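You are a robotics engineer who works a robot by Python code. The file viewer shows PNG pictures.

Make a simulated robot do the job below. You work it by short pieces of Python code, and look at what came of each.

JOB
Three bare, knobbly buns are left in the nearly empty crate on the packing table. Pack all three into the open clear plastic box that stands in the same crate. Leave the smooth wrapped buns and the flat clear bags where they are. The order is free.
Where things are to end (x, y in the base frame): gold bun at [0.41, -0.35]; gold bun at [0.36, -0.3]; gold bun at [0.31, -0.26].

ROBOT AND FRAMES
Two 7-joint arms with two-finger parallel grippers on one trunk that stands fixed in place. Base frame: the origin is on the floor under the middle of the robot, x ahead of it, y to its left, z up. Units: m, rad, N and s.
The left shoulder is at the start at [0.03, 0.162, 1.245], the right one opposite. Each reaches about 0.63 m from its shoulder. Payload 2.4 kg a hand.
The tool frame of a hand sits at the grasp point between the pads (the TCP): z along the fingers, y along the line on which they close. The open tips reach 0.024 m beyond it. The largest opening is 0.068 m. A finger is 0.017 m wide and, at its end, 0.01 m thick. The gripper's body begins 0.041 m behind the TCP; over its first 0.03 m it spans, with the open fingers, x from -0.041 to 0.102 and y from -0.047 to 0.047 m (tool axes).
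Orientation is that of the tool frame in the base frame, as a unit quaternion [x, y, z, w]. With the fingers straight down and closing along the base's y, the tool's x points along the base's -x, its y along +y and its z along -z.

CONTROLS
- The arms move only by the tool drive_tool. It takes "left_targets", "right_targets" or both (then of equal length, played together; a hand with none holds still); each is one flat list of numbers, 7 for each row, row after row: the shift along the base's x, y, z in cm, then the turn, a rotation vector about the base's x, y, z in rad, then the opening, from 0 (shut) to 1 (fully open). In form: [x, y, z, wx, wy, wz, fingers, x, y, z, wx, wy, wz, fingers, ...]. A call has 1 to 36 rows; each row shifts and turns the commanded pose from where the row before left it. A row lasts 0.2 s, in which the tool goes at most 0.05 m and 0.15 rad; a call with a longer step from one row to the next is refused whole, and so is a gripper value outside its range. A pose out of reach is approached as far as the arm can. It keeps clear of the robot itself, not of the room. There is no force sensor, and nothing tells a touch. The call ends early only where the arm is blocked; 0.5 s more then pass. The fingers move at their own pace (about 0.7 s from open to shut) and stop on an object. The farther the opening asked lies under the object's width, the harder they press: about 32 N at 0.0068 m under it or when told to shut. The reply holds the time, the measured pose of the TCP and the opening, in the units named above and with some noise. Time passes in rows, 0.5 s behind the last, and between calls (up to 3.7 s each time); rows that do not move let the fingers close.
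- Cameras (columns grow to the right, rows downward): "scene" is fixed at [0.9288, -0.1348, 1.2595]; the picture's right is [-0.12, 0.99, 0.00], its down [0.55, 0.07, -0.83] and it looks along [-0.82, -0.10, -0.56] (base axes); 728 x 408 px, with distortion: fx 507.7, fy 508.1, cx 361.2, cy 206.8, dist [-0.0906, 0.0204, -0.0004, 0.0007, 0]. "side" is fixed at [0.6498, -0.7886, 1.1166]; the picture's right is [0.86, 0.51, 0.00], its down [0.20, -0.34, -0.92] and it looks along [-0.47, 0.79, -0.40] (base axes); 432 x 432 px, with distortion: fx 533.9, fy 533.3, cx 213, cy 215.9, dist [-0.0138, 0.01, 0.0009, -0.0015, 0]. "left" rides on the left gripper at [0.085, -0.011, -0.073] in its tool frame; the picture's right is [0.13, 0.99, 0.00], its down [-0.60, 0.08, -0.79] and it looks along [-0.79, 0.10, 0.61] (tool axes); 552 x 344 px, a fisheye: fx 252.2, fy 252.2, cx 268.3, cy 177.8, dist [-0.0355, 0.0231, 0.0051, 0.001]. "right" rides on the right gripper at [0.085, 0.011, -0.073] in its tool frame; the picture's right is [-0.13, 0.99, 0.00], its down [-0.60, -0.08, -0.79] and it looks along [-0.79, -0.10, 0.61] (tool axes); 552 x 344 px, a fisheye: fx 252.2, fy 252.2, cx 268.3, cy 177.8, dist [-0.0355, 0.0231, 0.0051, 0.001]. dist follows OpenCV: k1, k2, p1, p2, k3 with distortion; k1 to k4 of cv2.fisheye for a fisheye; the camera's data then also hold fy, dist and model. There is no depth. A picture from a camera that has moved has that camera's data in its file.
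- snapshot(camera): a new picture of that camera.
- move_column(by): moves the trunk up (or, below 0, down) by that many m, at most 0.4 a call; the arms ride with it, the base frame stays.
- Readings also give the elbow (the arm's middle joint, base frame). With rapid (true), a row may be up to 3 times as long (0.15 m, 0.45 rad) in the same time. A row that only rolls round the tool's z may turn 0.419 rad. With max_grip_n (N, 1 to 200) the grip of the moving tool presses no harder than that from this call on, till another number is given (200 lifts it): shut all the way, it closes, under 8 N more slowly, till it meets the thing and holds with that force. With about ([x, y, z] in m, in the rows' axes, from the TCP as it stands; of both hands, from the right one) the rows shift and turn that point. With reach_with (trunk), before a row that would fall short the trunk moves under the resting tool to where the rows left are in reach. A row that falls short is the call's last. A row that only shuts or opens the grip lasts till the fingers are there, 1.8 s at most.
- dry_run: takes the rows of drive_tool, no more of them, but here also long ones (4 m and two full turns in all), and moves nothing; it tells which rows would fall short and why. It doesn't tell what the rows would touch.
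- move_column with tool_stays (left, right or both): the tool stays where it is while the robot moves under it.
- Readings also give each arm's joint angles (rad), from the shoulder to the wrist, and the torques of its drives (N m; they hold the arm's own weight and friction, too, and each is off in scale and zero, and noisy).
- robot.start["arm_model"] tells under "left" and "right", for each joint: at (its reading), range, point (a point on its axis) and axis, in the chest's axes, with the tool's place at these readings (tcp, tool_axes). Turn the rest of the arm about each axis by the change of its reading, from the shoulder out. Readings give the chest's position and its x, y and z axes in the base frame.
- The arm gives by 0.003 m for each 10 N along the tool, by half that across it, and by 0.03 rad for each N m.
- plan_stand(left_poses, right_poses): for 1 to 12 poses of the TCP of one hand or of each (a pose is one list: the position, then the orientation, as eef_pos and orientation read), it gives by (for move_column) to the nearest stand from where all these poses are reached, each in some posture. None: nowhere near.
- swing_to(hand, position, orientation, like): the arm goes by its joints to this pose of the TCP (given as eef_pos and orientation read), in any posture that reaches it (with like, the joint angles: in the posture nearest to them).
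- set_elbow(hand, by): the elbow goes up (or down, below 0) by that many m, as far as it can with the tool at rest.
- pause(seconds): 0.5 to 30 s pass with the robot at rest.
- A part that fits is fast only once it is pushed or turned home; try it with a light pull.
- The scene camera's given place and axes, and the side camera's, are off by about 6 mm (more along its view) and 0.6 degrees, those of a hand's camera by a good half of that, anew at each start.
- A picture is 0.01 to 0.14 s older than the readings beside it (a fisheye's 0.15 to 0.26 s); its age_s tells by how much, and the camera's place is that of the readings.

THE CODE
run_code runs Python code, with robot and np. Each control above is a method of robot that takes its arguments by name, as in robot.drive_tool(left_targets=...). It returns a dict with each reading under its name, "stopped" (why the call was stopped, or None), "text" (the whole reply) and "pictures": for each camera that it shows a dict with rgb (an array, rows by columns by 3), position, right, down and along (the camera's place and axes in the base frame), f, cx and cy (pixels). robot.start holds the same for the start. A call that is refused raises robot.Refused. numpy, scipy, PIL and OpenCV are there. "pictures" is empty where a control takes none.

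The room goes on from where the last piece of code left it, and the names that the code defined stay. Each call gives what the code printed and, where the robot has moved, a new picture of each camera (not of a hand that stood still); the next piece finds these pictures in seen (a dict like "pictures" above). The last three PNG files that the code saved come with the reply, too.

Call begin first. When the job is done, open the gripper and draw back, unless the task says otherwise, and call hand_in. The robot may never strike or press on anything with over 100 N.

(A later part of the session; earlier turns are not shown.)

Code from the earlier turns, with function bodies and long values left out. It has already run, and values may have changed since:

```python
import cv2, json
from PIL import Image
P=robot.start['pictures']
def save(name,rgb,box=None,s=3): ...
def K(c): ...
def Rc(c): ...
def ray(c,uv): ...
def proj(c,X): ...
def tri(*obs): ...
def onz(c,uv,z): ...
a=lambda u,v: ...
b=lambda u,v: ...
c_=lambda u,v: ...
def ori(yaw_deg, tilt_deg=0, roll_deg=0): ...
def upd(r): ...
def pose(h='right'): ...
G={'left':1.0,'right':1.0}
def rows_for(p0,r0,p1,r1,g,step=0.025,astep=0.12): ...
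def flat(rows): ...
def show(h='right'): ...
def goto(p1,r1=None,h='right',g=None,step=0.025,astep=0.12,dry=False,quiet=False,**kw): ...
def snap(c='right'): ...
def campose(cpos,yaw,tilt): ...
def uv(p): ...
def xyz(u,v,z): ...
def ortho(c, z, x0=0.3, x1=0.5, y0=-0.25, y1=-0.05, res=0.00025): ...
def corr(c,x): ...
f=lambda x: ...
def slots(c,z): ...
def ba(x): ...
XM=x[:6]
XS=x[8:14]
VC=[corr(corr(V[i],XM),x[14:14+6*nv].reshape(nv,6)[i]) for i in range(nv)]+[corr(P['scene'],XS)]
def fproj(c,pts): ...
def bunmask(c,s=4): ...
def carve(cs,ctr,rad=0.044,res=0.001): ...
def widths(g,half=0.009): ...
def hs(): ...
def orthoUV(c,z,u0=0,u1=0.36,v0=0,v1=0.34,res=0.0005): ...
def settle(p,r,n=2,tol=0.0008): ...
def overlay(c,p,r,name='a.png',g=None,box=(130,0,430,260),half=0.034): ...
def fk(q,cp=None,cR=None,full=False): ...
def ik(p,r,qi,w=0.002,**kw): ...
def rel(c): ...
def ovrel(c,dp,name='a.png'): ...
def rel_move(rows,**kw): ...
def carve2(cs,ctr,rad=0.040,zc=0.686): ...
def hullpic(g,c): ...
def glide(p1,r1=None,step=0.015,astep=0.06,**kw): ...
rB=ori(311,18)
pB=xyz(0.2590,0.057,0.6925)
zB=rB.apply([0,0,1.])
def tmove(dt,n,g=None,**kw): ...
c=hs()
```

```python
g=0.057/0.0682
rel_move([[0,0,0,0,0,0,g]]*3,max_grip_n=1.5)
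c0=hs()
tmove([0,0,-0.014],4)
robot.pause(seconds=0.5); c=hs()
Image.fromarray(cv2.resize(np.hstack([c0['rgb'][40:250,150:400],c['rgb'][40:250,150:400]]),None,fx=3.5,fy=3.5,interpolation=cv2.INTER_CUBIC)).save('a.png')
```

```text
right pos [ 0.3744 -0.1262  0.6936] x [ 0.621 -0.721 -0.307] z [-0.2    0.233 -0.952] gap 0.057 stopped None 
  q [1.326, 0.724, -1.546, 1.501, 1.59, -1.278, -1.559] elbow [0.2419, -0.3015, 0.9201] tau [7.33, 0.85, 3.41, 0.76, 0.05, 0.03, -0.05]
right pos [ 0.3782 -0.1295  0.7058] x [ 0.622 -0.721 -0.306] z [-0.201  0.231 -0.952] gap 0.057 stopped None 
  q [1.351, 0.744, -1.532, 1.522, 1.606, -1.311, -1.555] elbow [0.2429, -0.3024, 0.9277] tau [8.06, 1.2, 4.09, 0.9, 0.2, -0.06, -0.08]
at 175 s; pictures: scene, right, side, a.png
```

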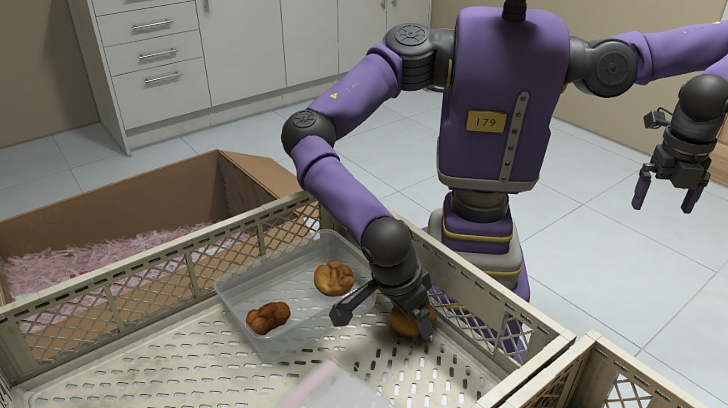

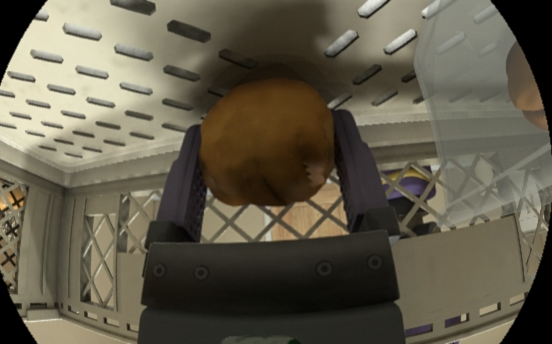

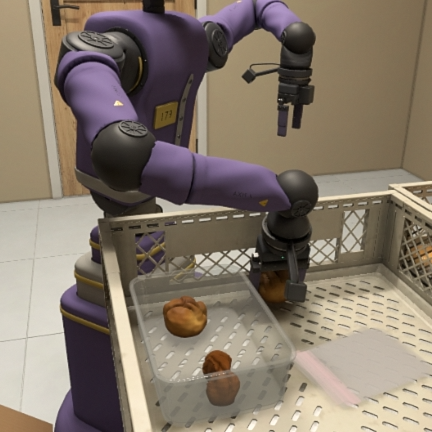

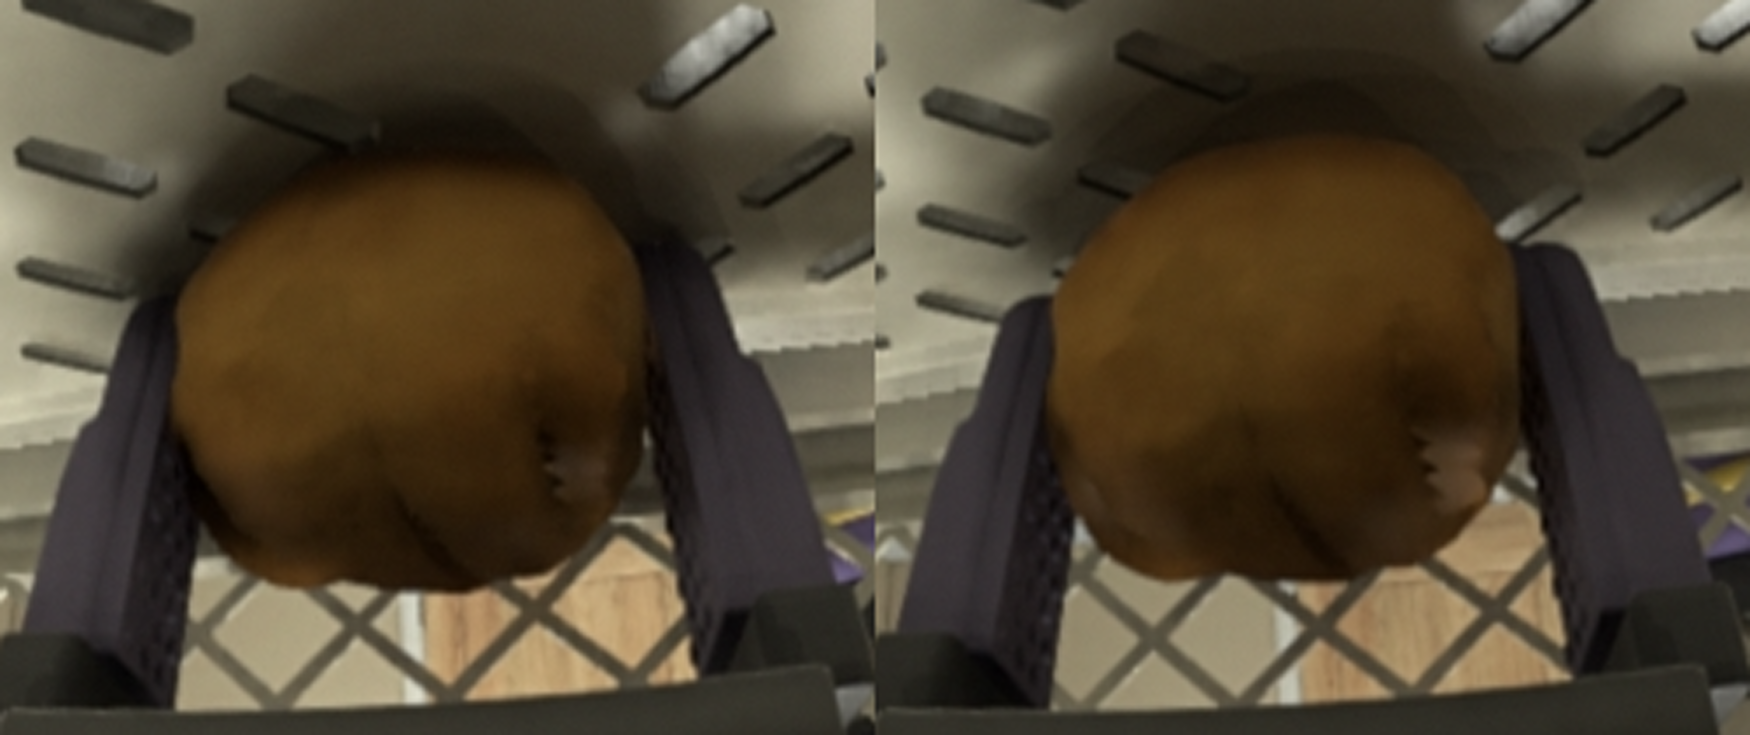

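```python
c1=c
glide(pose()[0]-0.088*zB,rB)
c=corr(snap(),XM)
m0=bunmask(c1)[0][300:860,820:1340]; m1=bunmask(c)[0][300:860,820:1340]; iou=(m0&m1).sum()/(m0|m1).sum(); print('iou',iou)
rP=ori(315,4)
if iou>0.85:
    glide(xyz(0.131,0.167,0.79),rP,step=0.02)
    c=hs(); save('a.png',c['rgb'],(100,0,460,260),3)
    s_=snap('scene'); s_=corr(s_,XS); im=cv2.resize(s_['rgb'],None,fx=6,fy=6,interpolation=cv2.INTER_CUBIC)
    p,r=pose()
    for dz in (0,-0.02,-0.03,-0.04):
        q=(proj(s_,p+[0,0,dz])[0]*6+2.5).astype(int); cv2.drawMarker(im,tuple(map(int,q)),(0,255,0),0,10,1)
    Image.fromarray(im[170*6:370*6,200*6:400*6]).save('b.png')
    goto(xyz(0.131,0.167,0.698),rP,dry=True)
```

```text
right pos [ 0.3968 -0.1491  0.791 ] x [ 0.621 -0.722 -0.306] z [-0.2    0.231 -0.952] gap 0.057 stopped None 
  q [1.546, 0.805, -1.473, 1.541, 1.744, -1.515, -1.566] elbow [0.2433, -0.3156, 0.9674] tau [8.21, 0.4, 4.41, 0.49, 0.15, -0.02, -0.07]
iou 0.8874548757756647
right pos [ 0.3646 -0.2937  0.789 ] x [ 0.709 -0.702 -0.075] z [-0.055  0.051 -0.997] gap 0.057 stopped None 
  q [1.511, 1.246, -1.45, 1.724, 1.552, -1.503, -1.888] elbow [0.165, -0.3819, 0.9781] tau [6.69, 1.19, 4.38, 0.68, -0.03, -0.08, -0.03]
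every row is in reach
at 181 s; pictures: scene, right, side, a.png, b.png
```

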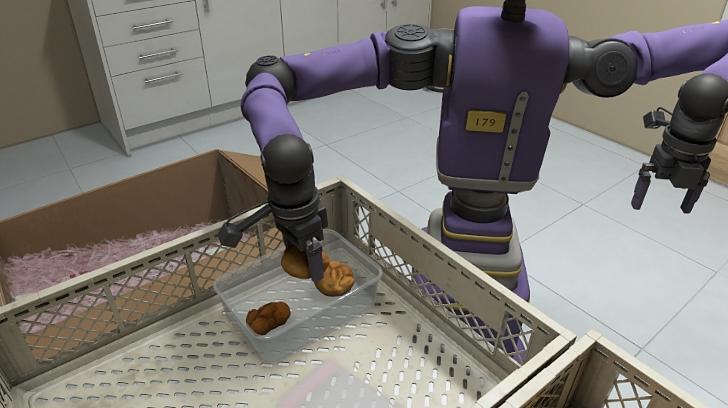

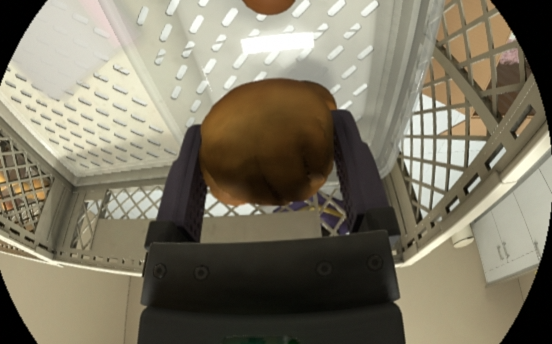

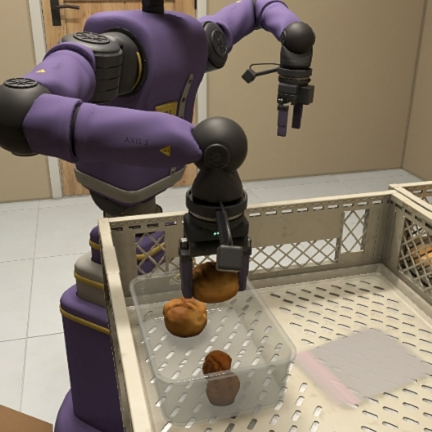

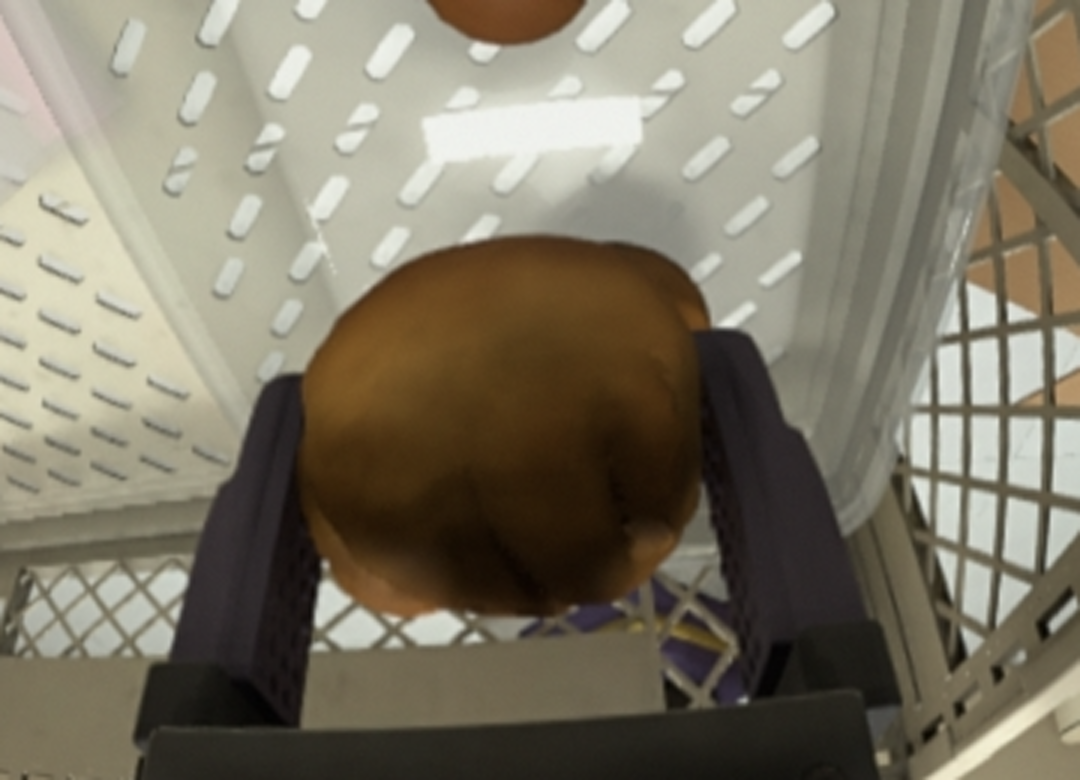

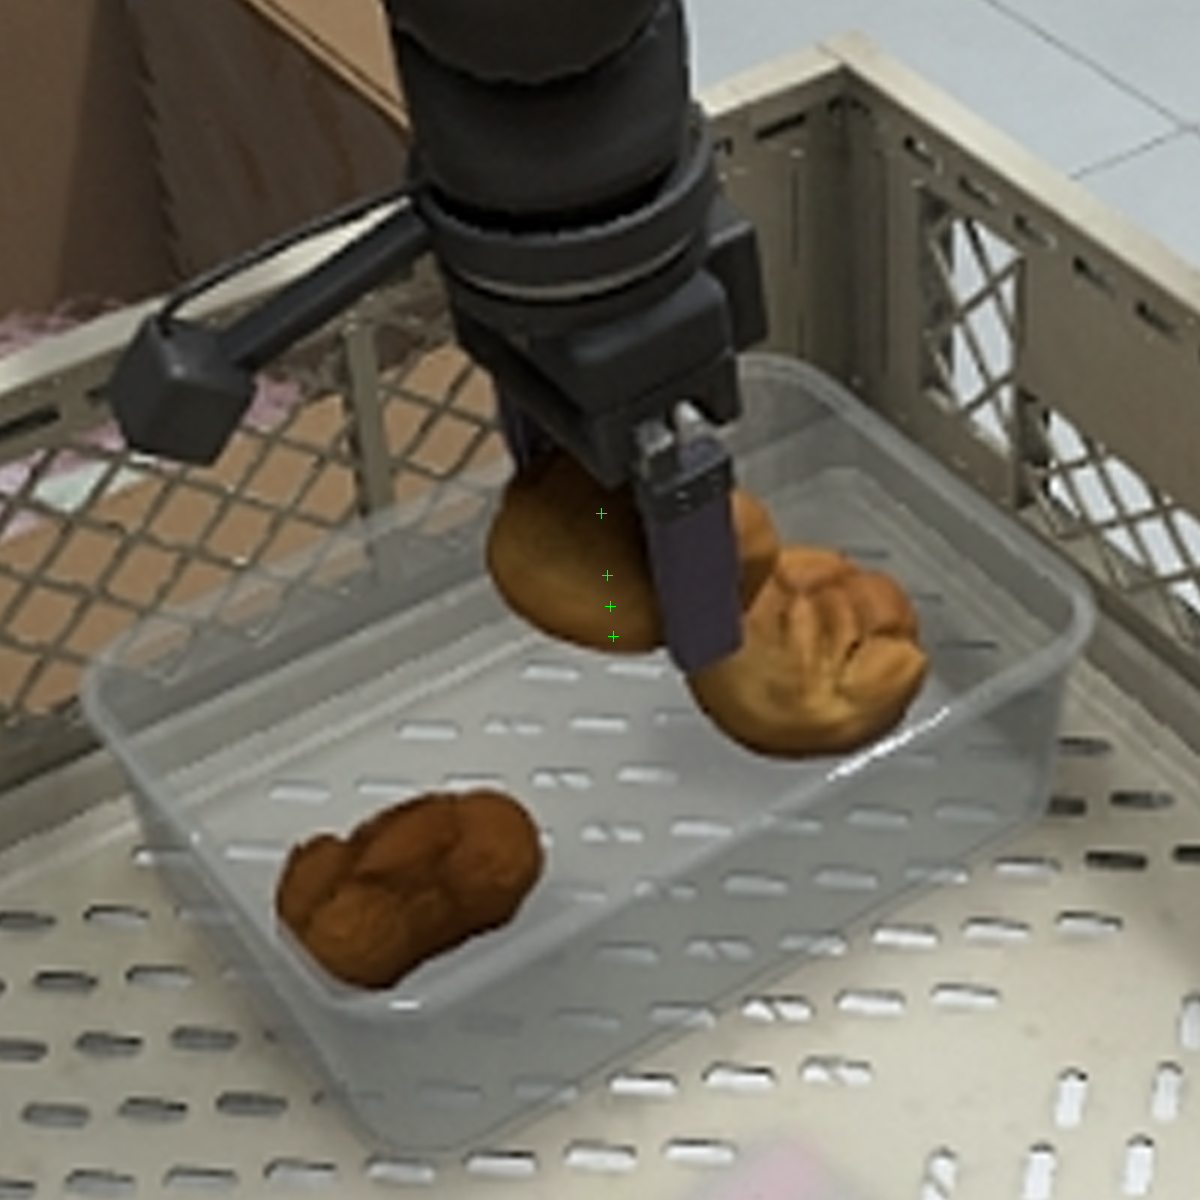

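```python
glide(xyz(0.131,0.167,0.722),rP,step=0.012)
c=hs(); save('a.png',c['rgb'],(100,0,460,260),3)
save('b.png',snap('scene')['rgb'],(200,190,400,380),6)
print(uv(pose()[0]))
```

```text
right pos [ 0.3614 -0.2934  0.7205] x [ 0.709 -0.702 -0.071] z [-0.047  0.054 -0.997] gap 0.057 stopped None 
  q [1.344, 1.192, -1.504, 1.641, 1.468, -1.293, -1.911] elbow [0.1677, -0.3746, 0.9586] tau [6.26, 2.37, 4.06, 0.95, -0.07, 0.0, -0.03]
[0.1294 0.1653]
at 184 s; pictures: scene, right, side, a.png, b.png
```

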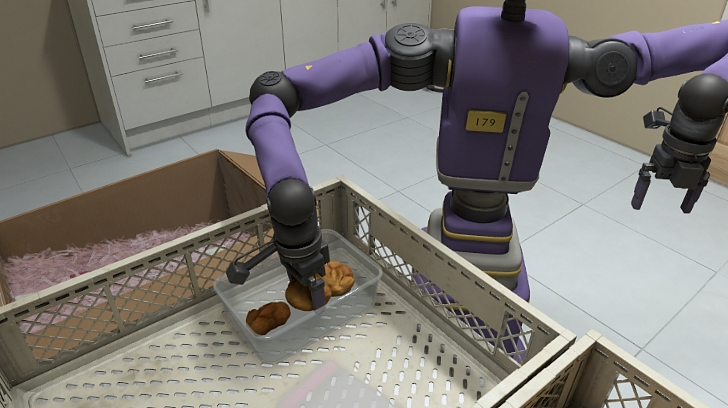

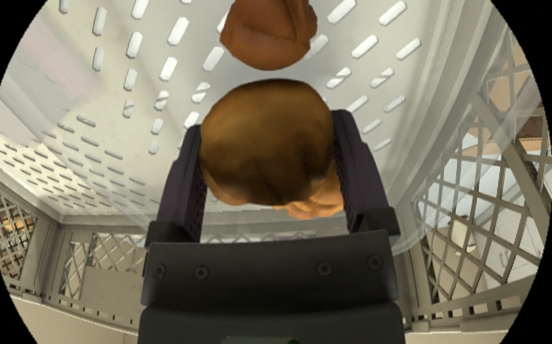

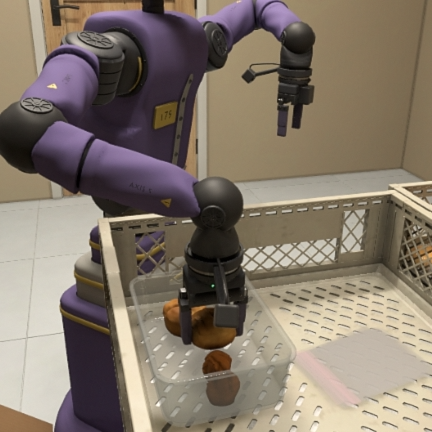

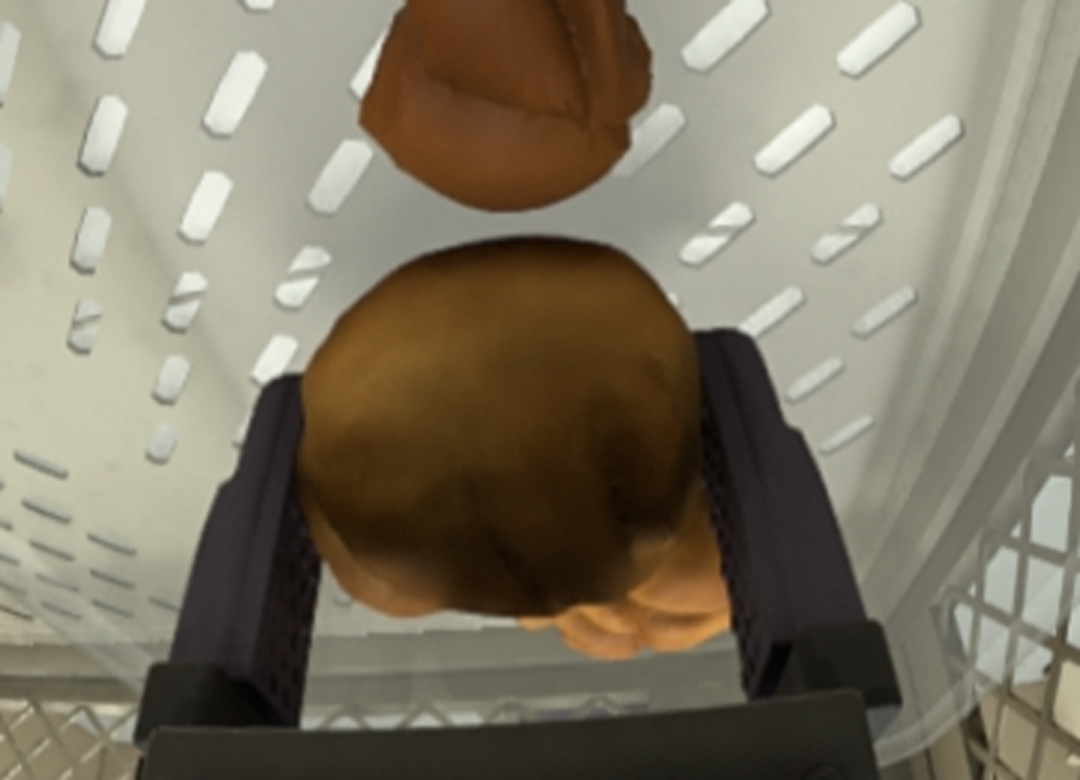

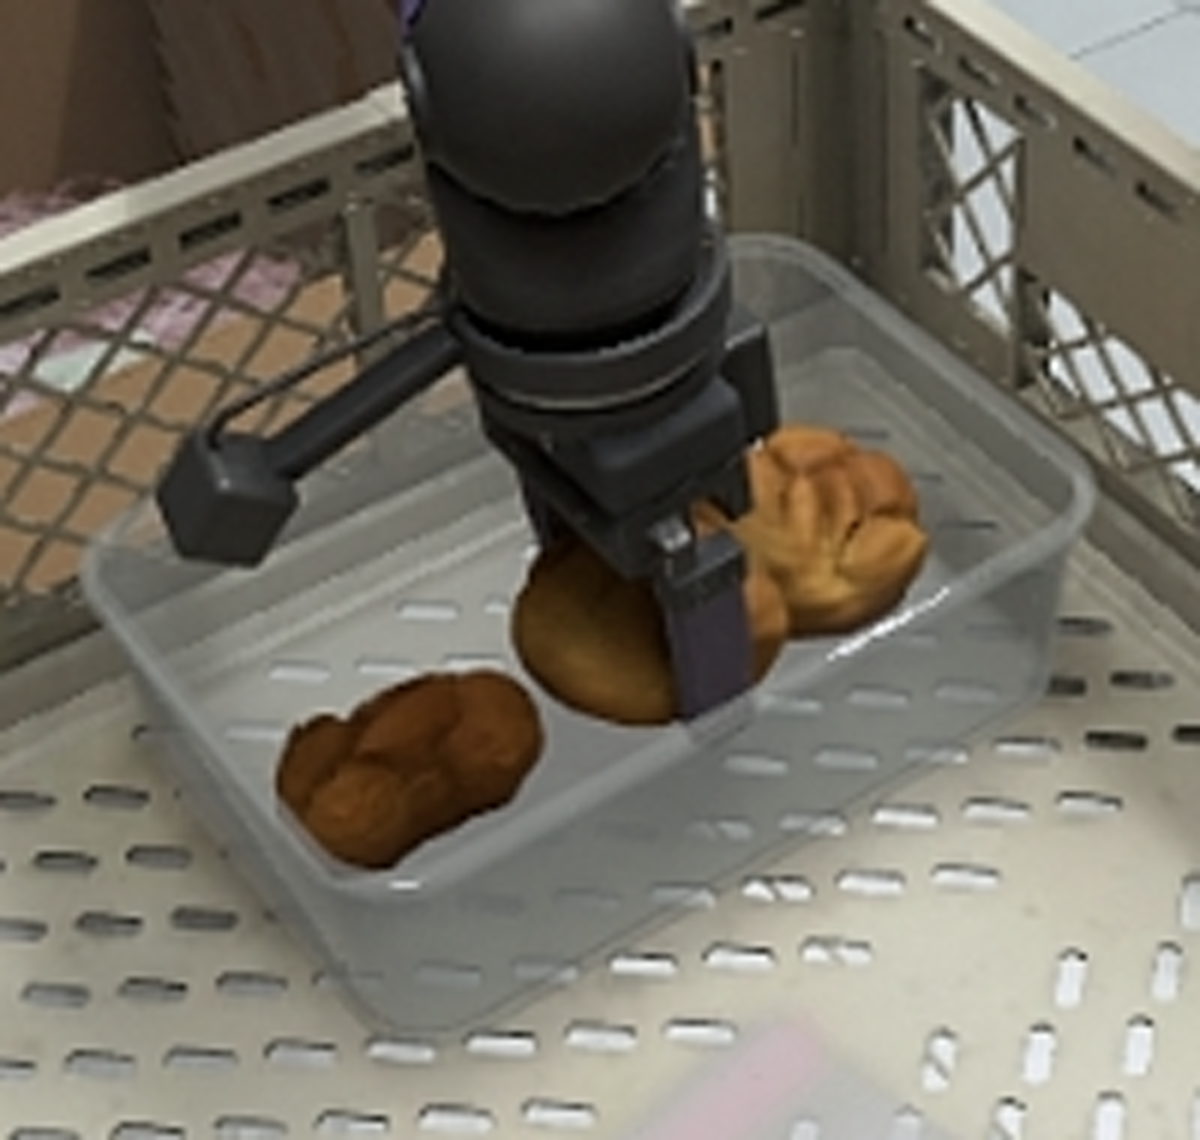

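```python
glide(xyz(0.132,0.1665,0.6985),rP,step=0.006)
c=hs(); save('a.png',c['rgb'],(100,0,460,260),3)
save('b.png',snap('scene')['rgb'],(200,190,400,380),6)
print(uv(pose()[0]))
```

```text
right pos [ 0.3629 -0.2927  0.7006] x [ 0.703 -0.708 -0.066] z [-0.048  0.046 -0.998] gap 0.057 stopped None 
  q [1.368, 1.152, -1.606, 1.59, 1.466, -1.216, -1.902] elbow [0.1738, -0.3701, 0.9526] tau [5.9, 1.85, 3.82, 0.34, 0.0, 0.02, -0.09]
[0.131  0.1659]
at 186 s; pictures: scene, right, side, a.png, b.png
```

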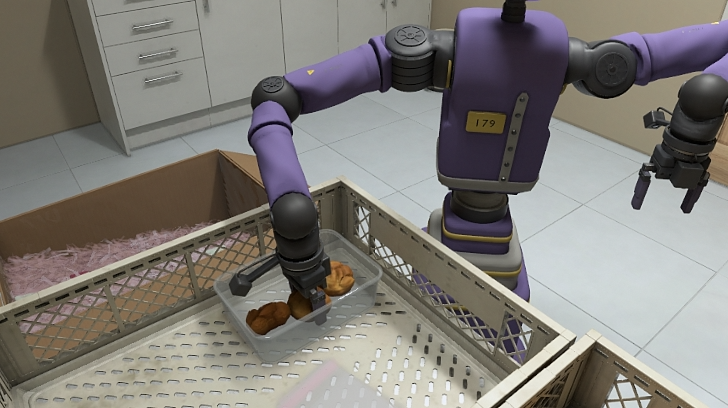

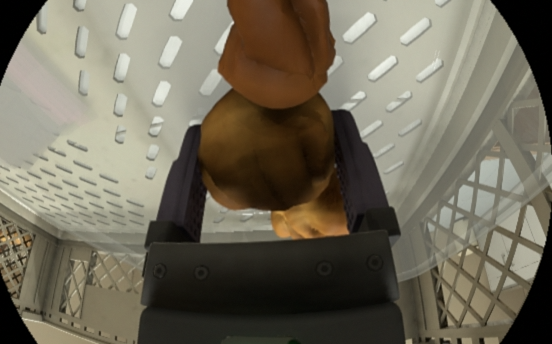

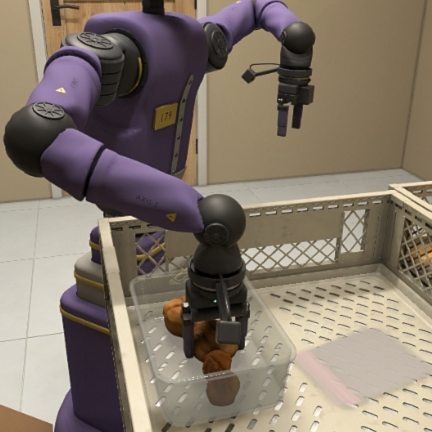

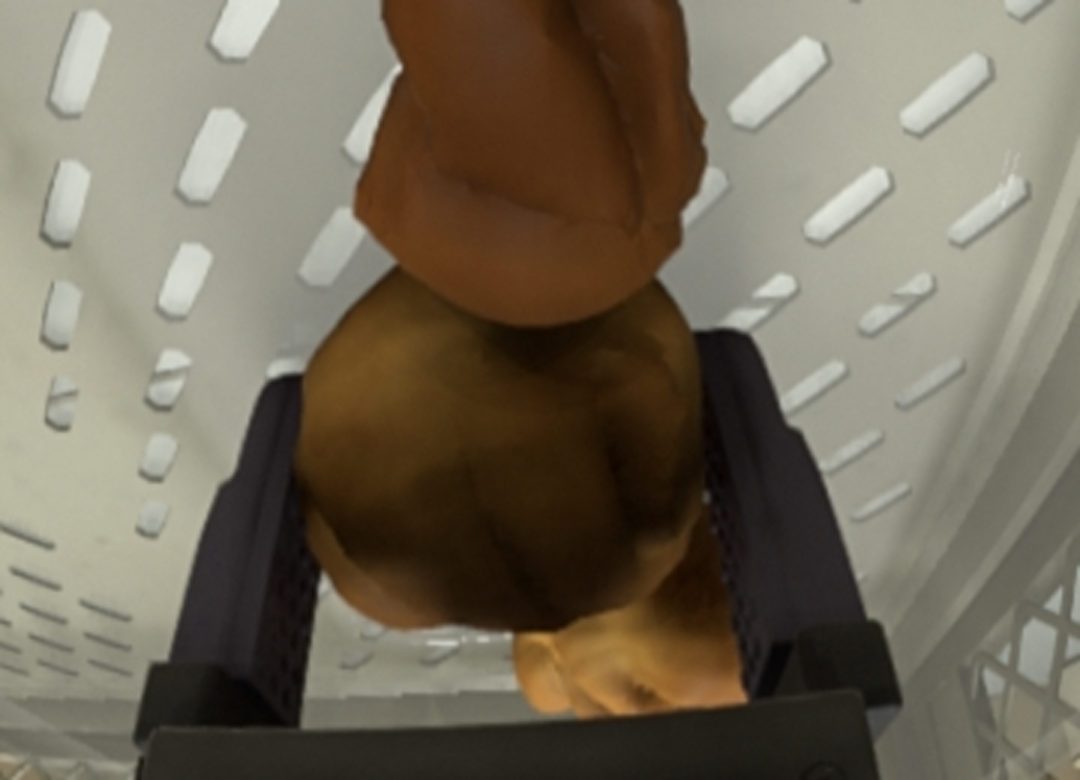

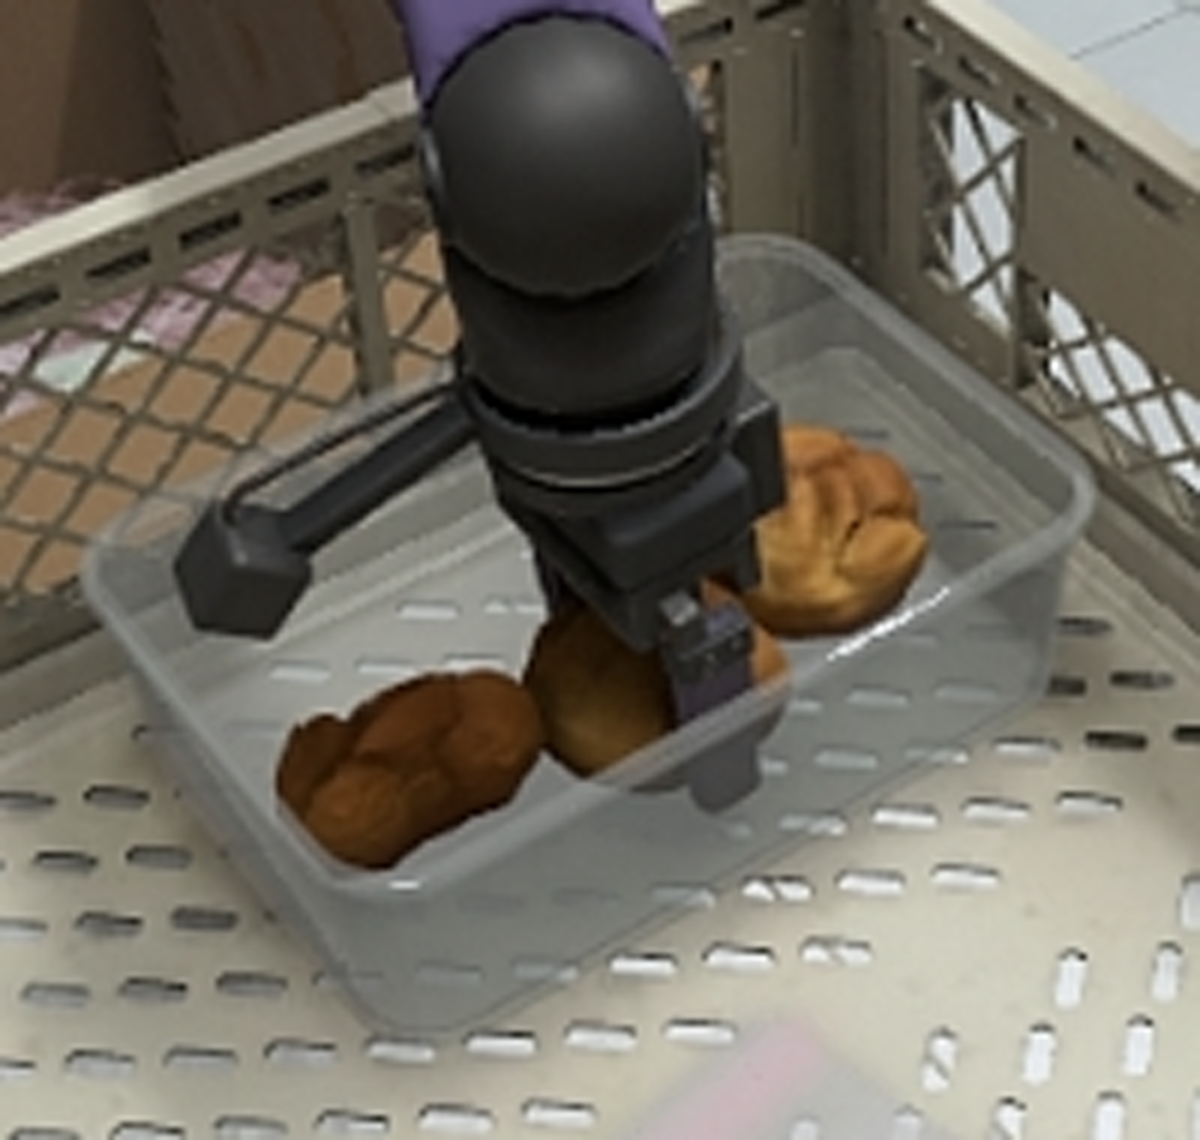

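```python
rel_move([[0,0,-0.1,0,0,0,G['right']]]*2)
rel_move([[0,0,0,0,0,0,1.0]]*3)
ca=hs()
rel_move([[0,0,0.4,0,0,0,1.0]]*8)
cb=hs()
Image.fromarray(cv2.resize(np.hstack([ca['rgb'][0:250,150:400],cb['rgb'][0:250,150:400]]),None,fx=3.5,fy=3.5,interpolation=cv2.INTER_CUBIC)).save('a.png')
```

```text
right pos [ 0.3653 -0.2935  0.6982] x [ 0.703 -0.708 -0.066] z [-0.049  0.044 -0.998] gap 0.057 stopped None 
  q [1.365, 1.145, -1.606, 1.58, 1.466, -1.213, -1.908] elbow [0.1756, -0.37, 0.9532] tau [6.24, 2.4, 3.78, 0.91, -0.04, 0.01, -0.04]
right pos [ 0.3646 -0.2915  0.6973] x [ 0.703 -0.708 -0.068] z [-0.05   0.047 -0.998] gap 0.068 stopped None 
  q [1.363, 1.147, -1.606, 1.581, 1.466, -1.213, -1.906] elbow [0.1756, -0.37, 0.9532] tau [6.46, 2.44, 3.87, 0.5, -0.04, -0.01, -0.06]
right pos [ 0.3646 -0.2932  0.7299] x [ 0.703 -0.708 -0.068] z [-0.05   0.047 -0.998] gap 0.068 stopped None 
  q [1.426, 1.19, -1.567, 1.653, 1.489, -1.309, -1.888] elbow [0.1719, -0.3754, 0.9588] tau [6.82, 2.47, 4.29, 0.65, 0.04, -0.09, -0.1]
at 191 s; pictures: scene, right, side, a.png
```

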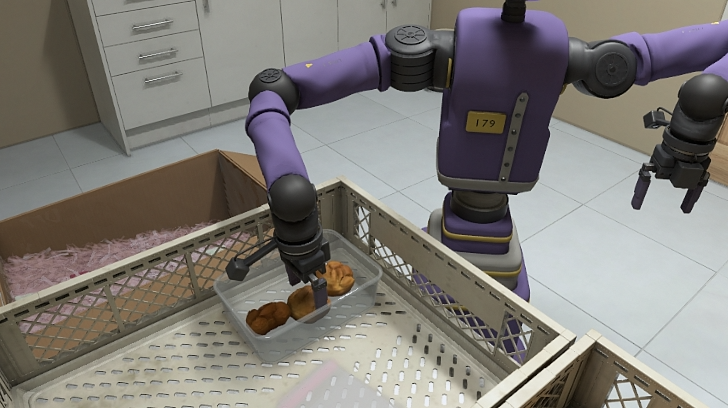

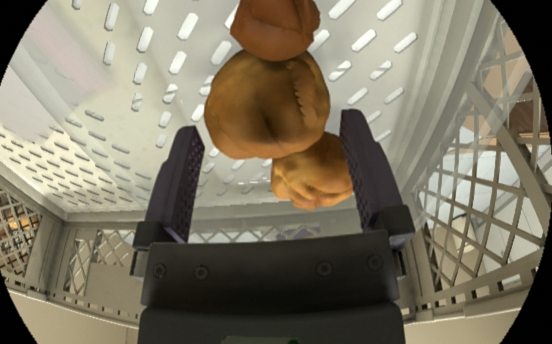

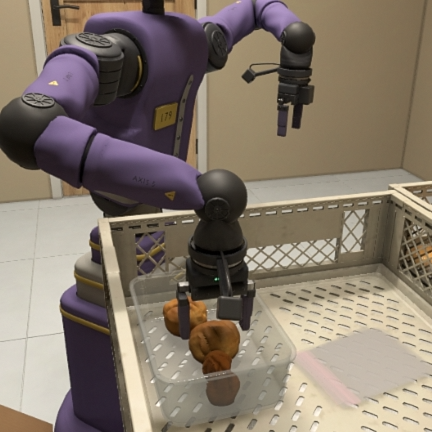

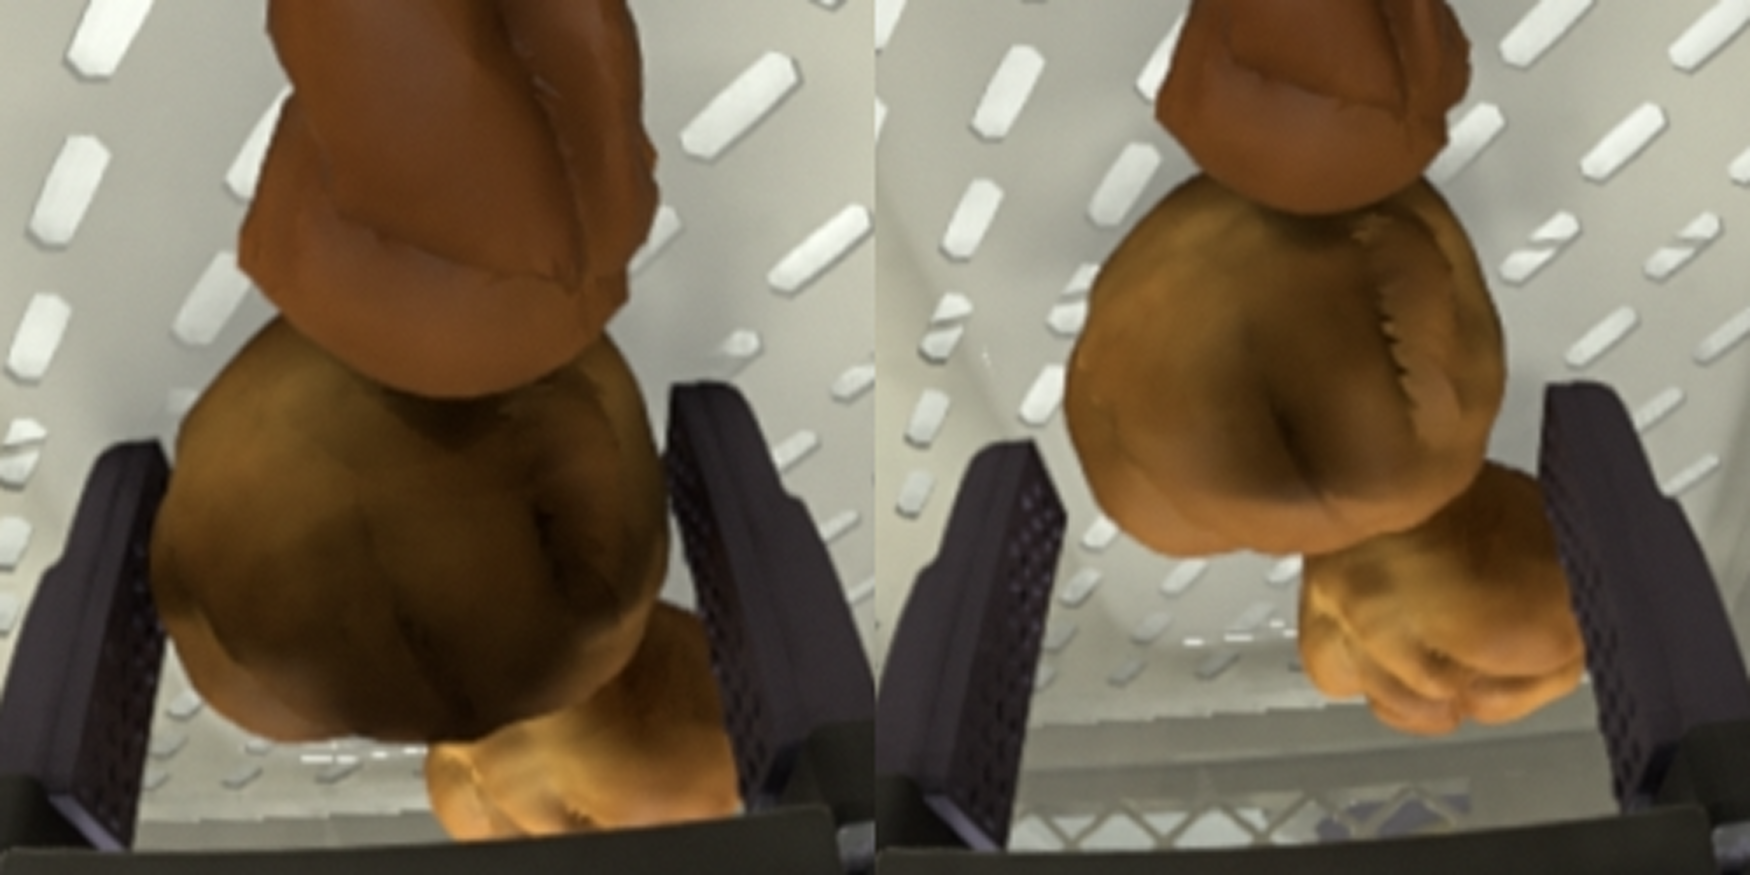

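```python
p,r=pose(); glide(p+[0,0,0.09],r,step=0.025)
goto(xyz(0.125,0.20,0.86),ori(315,-22))
F1=hs()
im=ortho(F1,0.686,0.22,0.50,-0.44,-0.16,0.00035)
for t in ((0.41,-0.35),(0.36,-0.30),(0.31,-0.26)):
    cv2.drawMarker(im,(int((-0.16-t[1])/0.00035),int((0.50-t[0])/0.00035)),(0,255,0),0,20,2)
Image.fromarray(im).save('a.png')
goto([0.36,-0.30,0.88],ori(250))
goto([0.30,-0.28,0.89],ori(185))
r=upd(robot.move_column(by=0.05)); show()
F2=hs(); sF=snap('scene'); dF=snap('side')
Image.fromarray(np.hstack([ortho(c,0.668,0.25,0.80,-0.60,-0.05,0.0007) for c in (VC[0],F2)])).save('b.png')
Image.fromarray(cv2.resize(np.vstack([P['scene']['rgb'][170:,180:600],sF['rgb'][170:,180:600]]),None,fx=2.5,fy=2.5,interpolation=cv2.INTER_CUBIC)).save('c.png')
```

```text
right pos [ 0.3646 -0.2922  0.8207] x [ 0.703 -0.708 -0.066] z [-0.048  0.046 -0.998] gap 0.068 stopped None 
  q [1.604, 1.251, -1.435, 1.747, 1.588, -1.599, -1.859] elbow [0.1633, -0.3816, 0.9873] tau [5.82, 0.61, 4.2, 0.13, -0.02, -0.03, -0.1]
right pos [ 0.3821 -0.3221  0.8593] x [ 0.653 -0.658  0.376] z [ 0.266 -0.266 -0.927] gap 0.068 stopped None 
  q [1.67, 1.335, -1.412, 1.984, 1.206, -1.599, -1.724] elbow [0.1446, -0.3921, 0.9934] tau [5.19, 0.29, 4.16, 0.11, -0.33, 0.01, -0.06]
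right pos [ 0.361  -0.2988  0.8804] x [-0.343 -0.939  0.002] z [ 0.002 -0.003 -1.   ] gap 0.068 stopped None 
  q [1.73, 1.279, -1.344, 1.803, 1.609, -1.773, -0.696] elbow [0.1546, -0.3846, 1.0011] tau [5.66, -0.13, 4.23, -0.13, -0.09, -0.07, -0.11]
right pos [ 0.3002 -0.2803  0.891 ] x [-0.996 -0.088 -0.002] z [ 0.002  0.    -1.   ] gap 0.068 stopped None 
  q [1.714, 1.454, -1.264, 2.135, 1.712, -1.801, 0.606] elbow [0.1155, -0.3979, 1.0041] tau [3.9, 0.56, 3.52, -0.47, 0.02, -0.03, -0.12]
right pos [ 0.301  -0.2804  0.9398] x [-0.996 -0.094 -0.   ] z [ 0.  0. -1.] gap 0.068 stopped None 
  q [1.262, 1.381, -0.803, 2.091, 1.66, -1.892, 0.6] elbow [0.1157, -0.3944, 1.0348] tau [5.18, 3.2, 3.7, 0.35, 0.05, 0.01, -0.08]
at 201 s; pictures: scene, right, left, side, a.png, b.png, c.png
```

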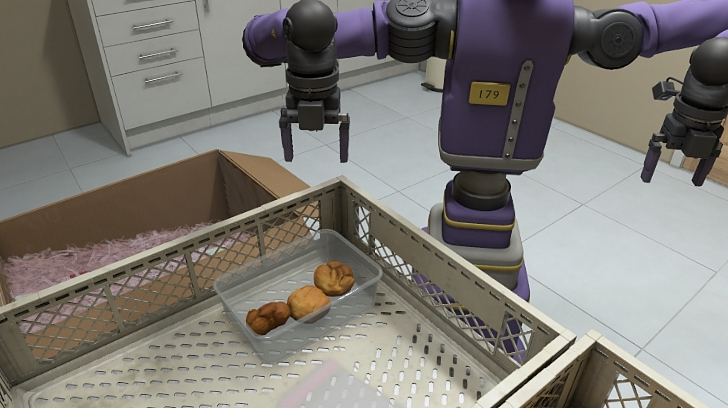

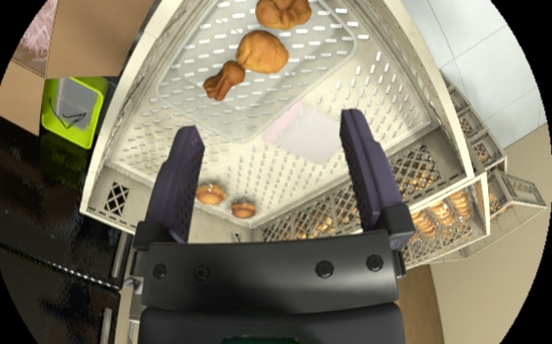

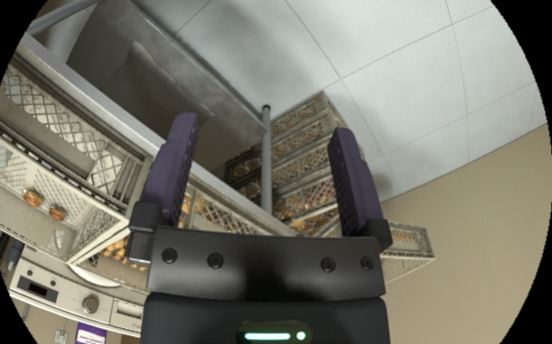

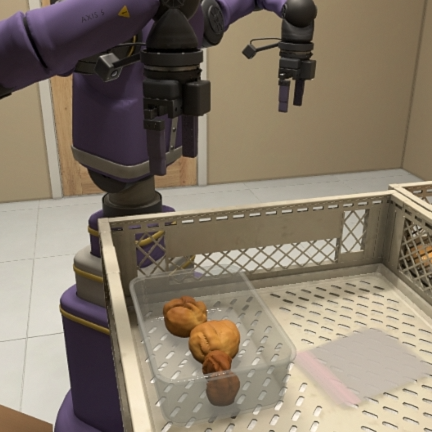

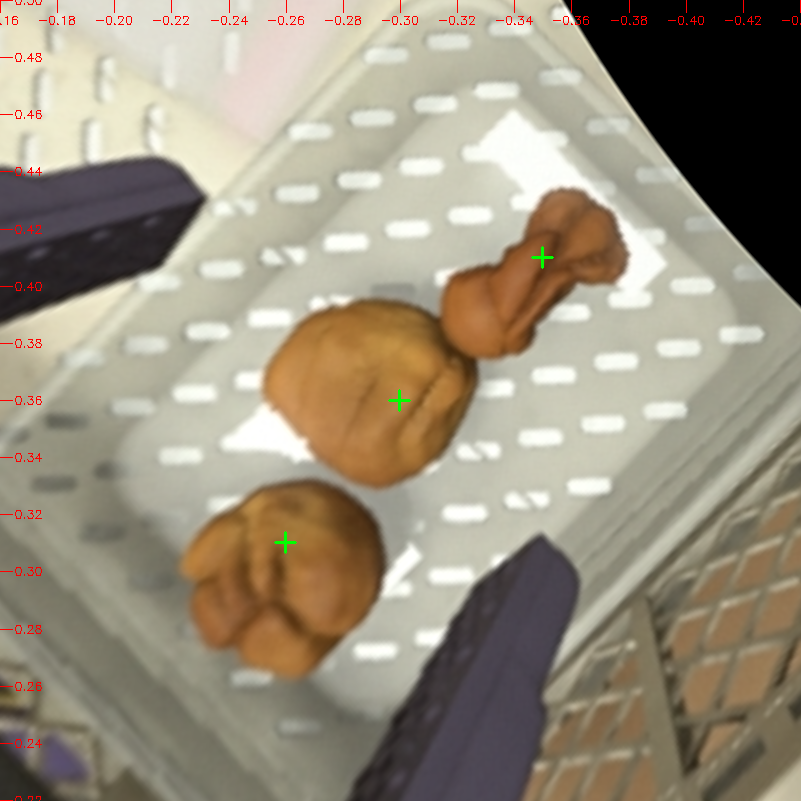

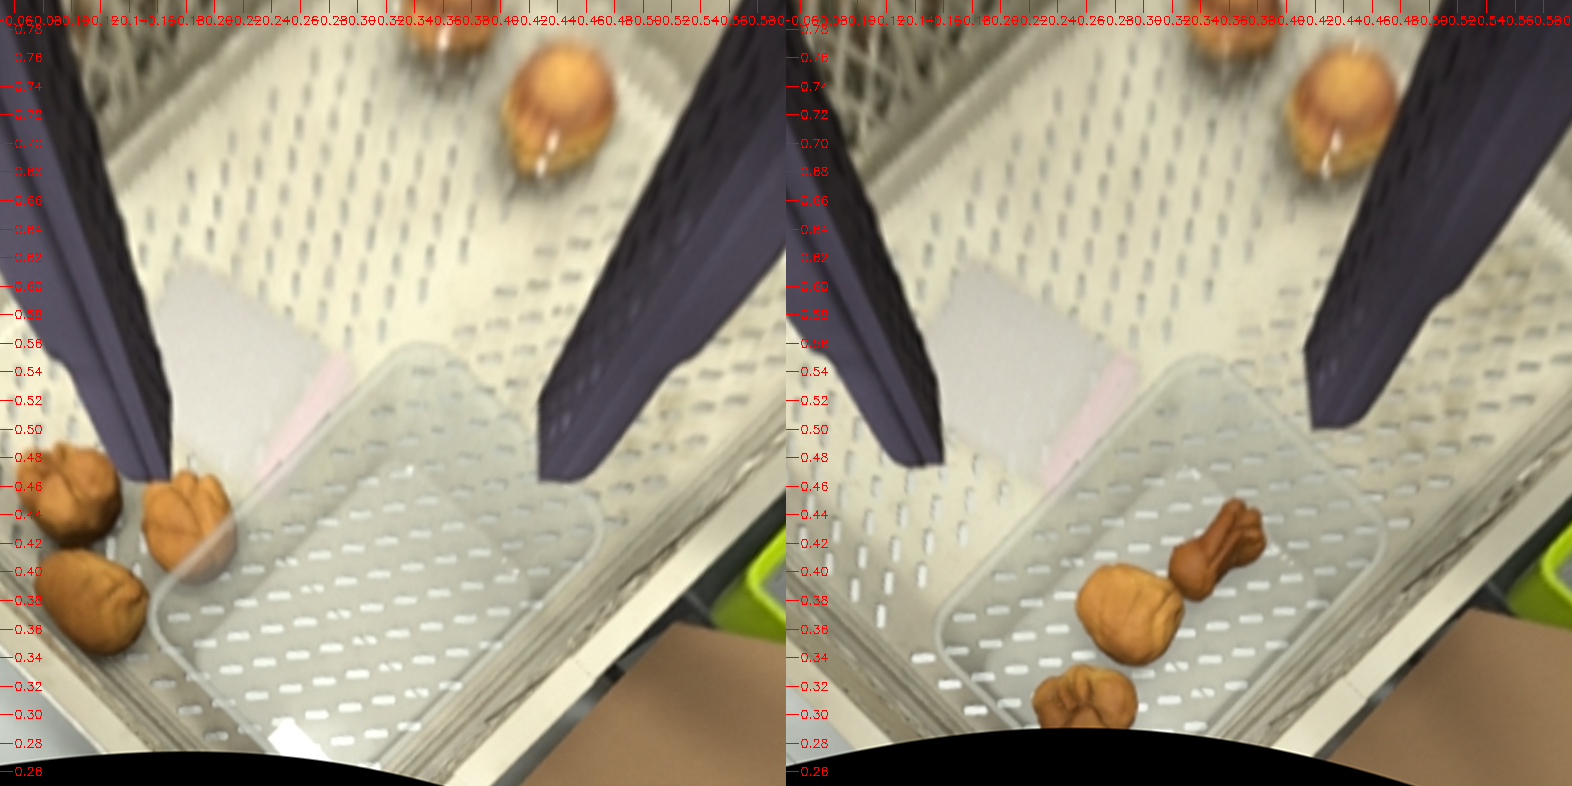

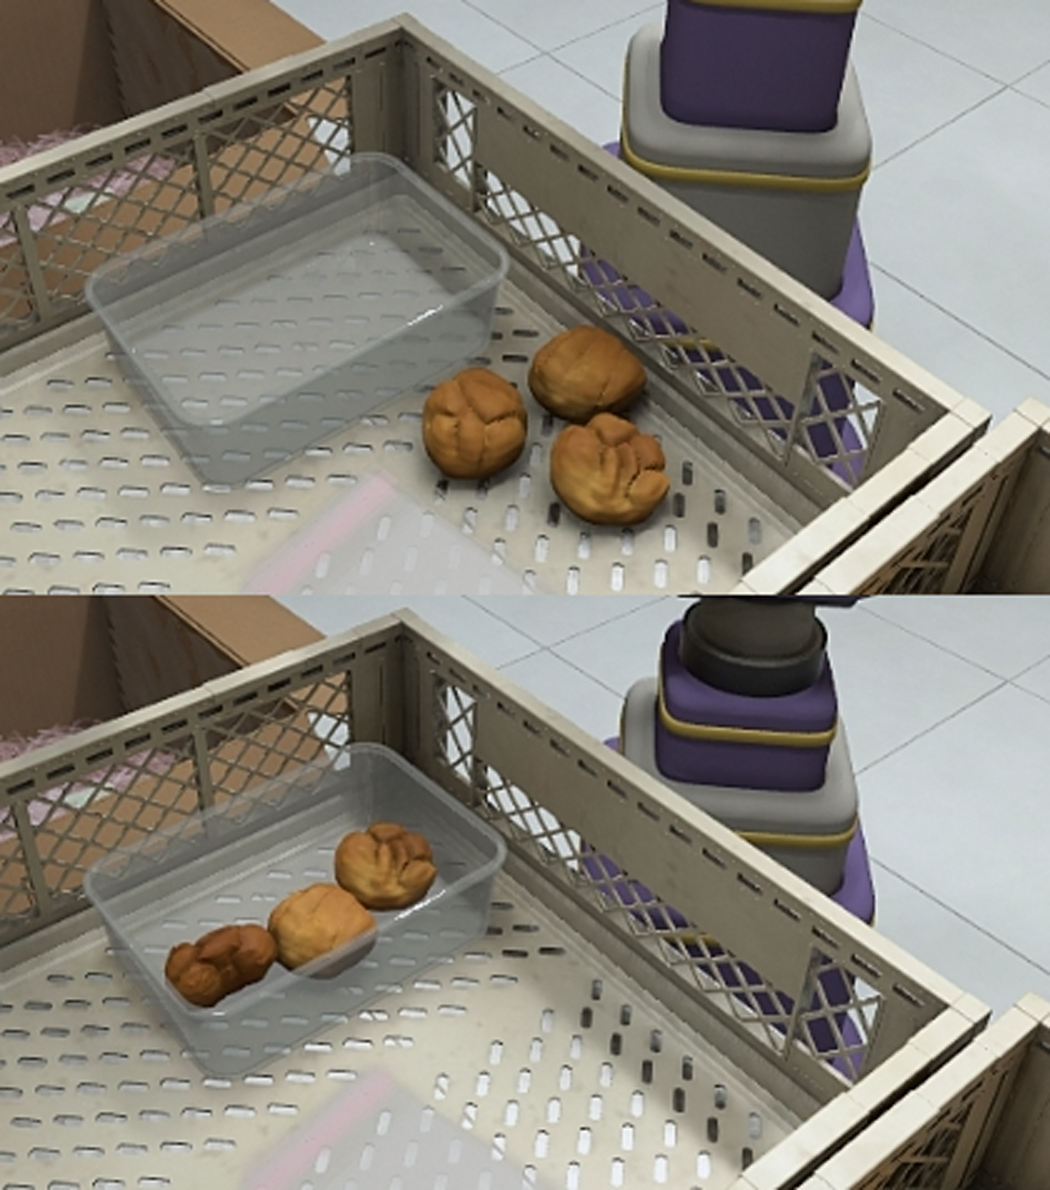

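Request:
hand_in()

```text
Handed in.
```

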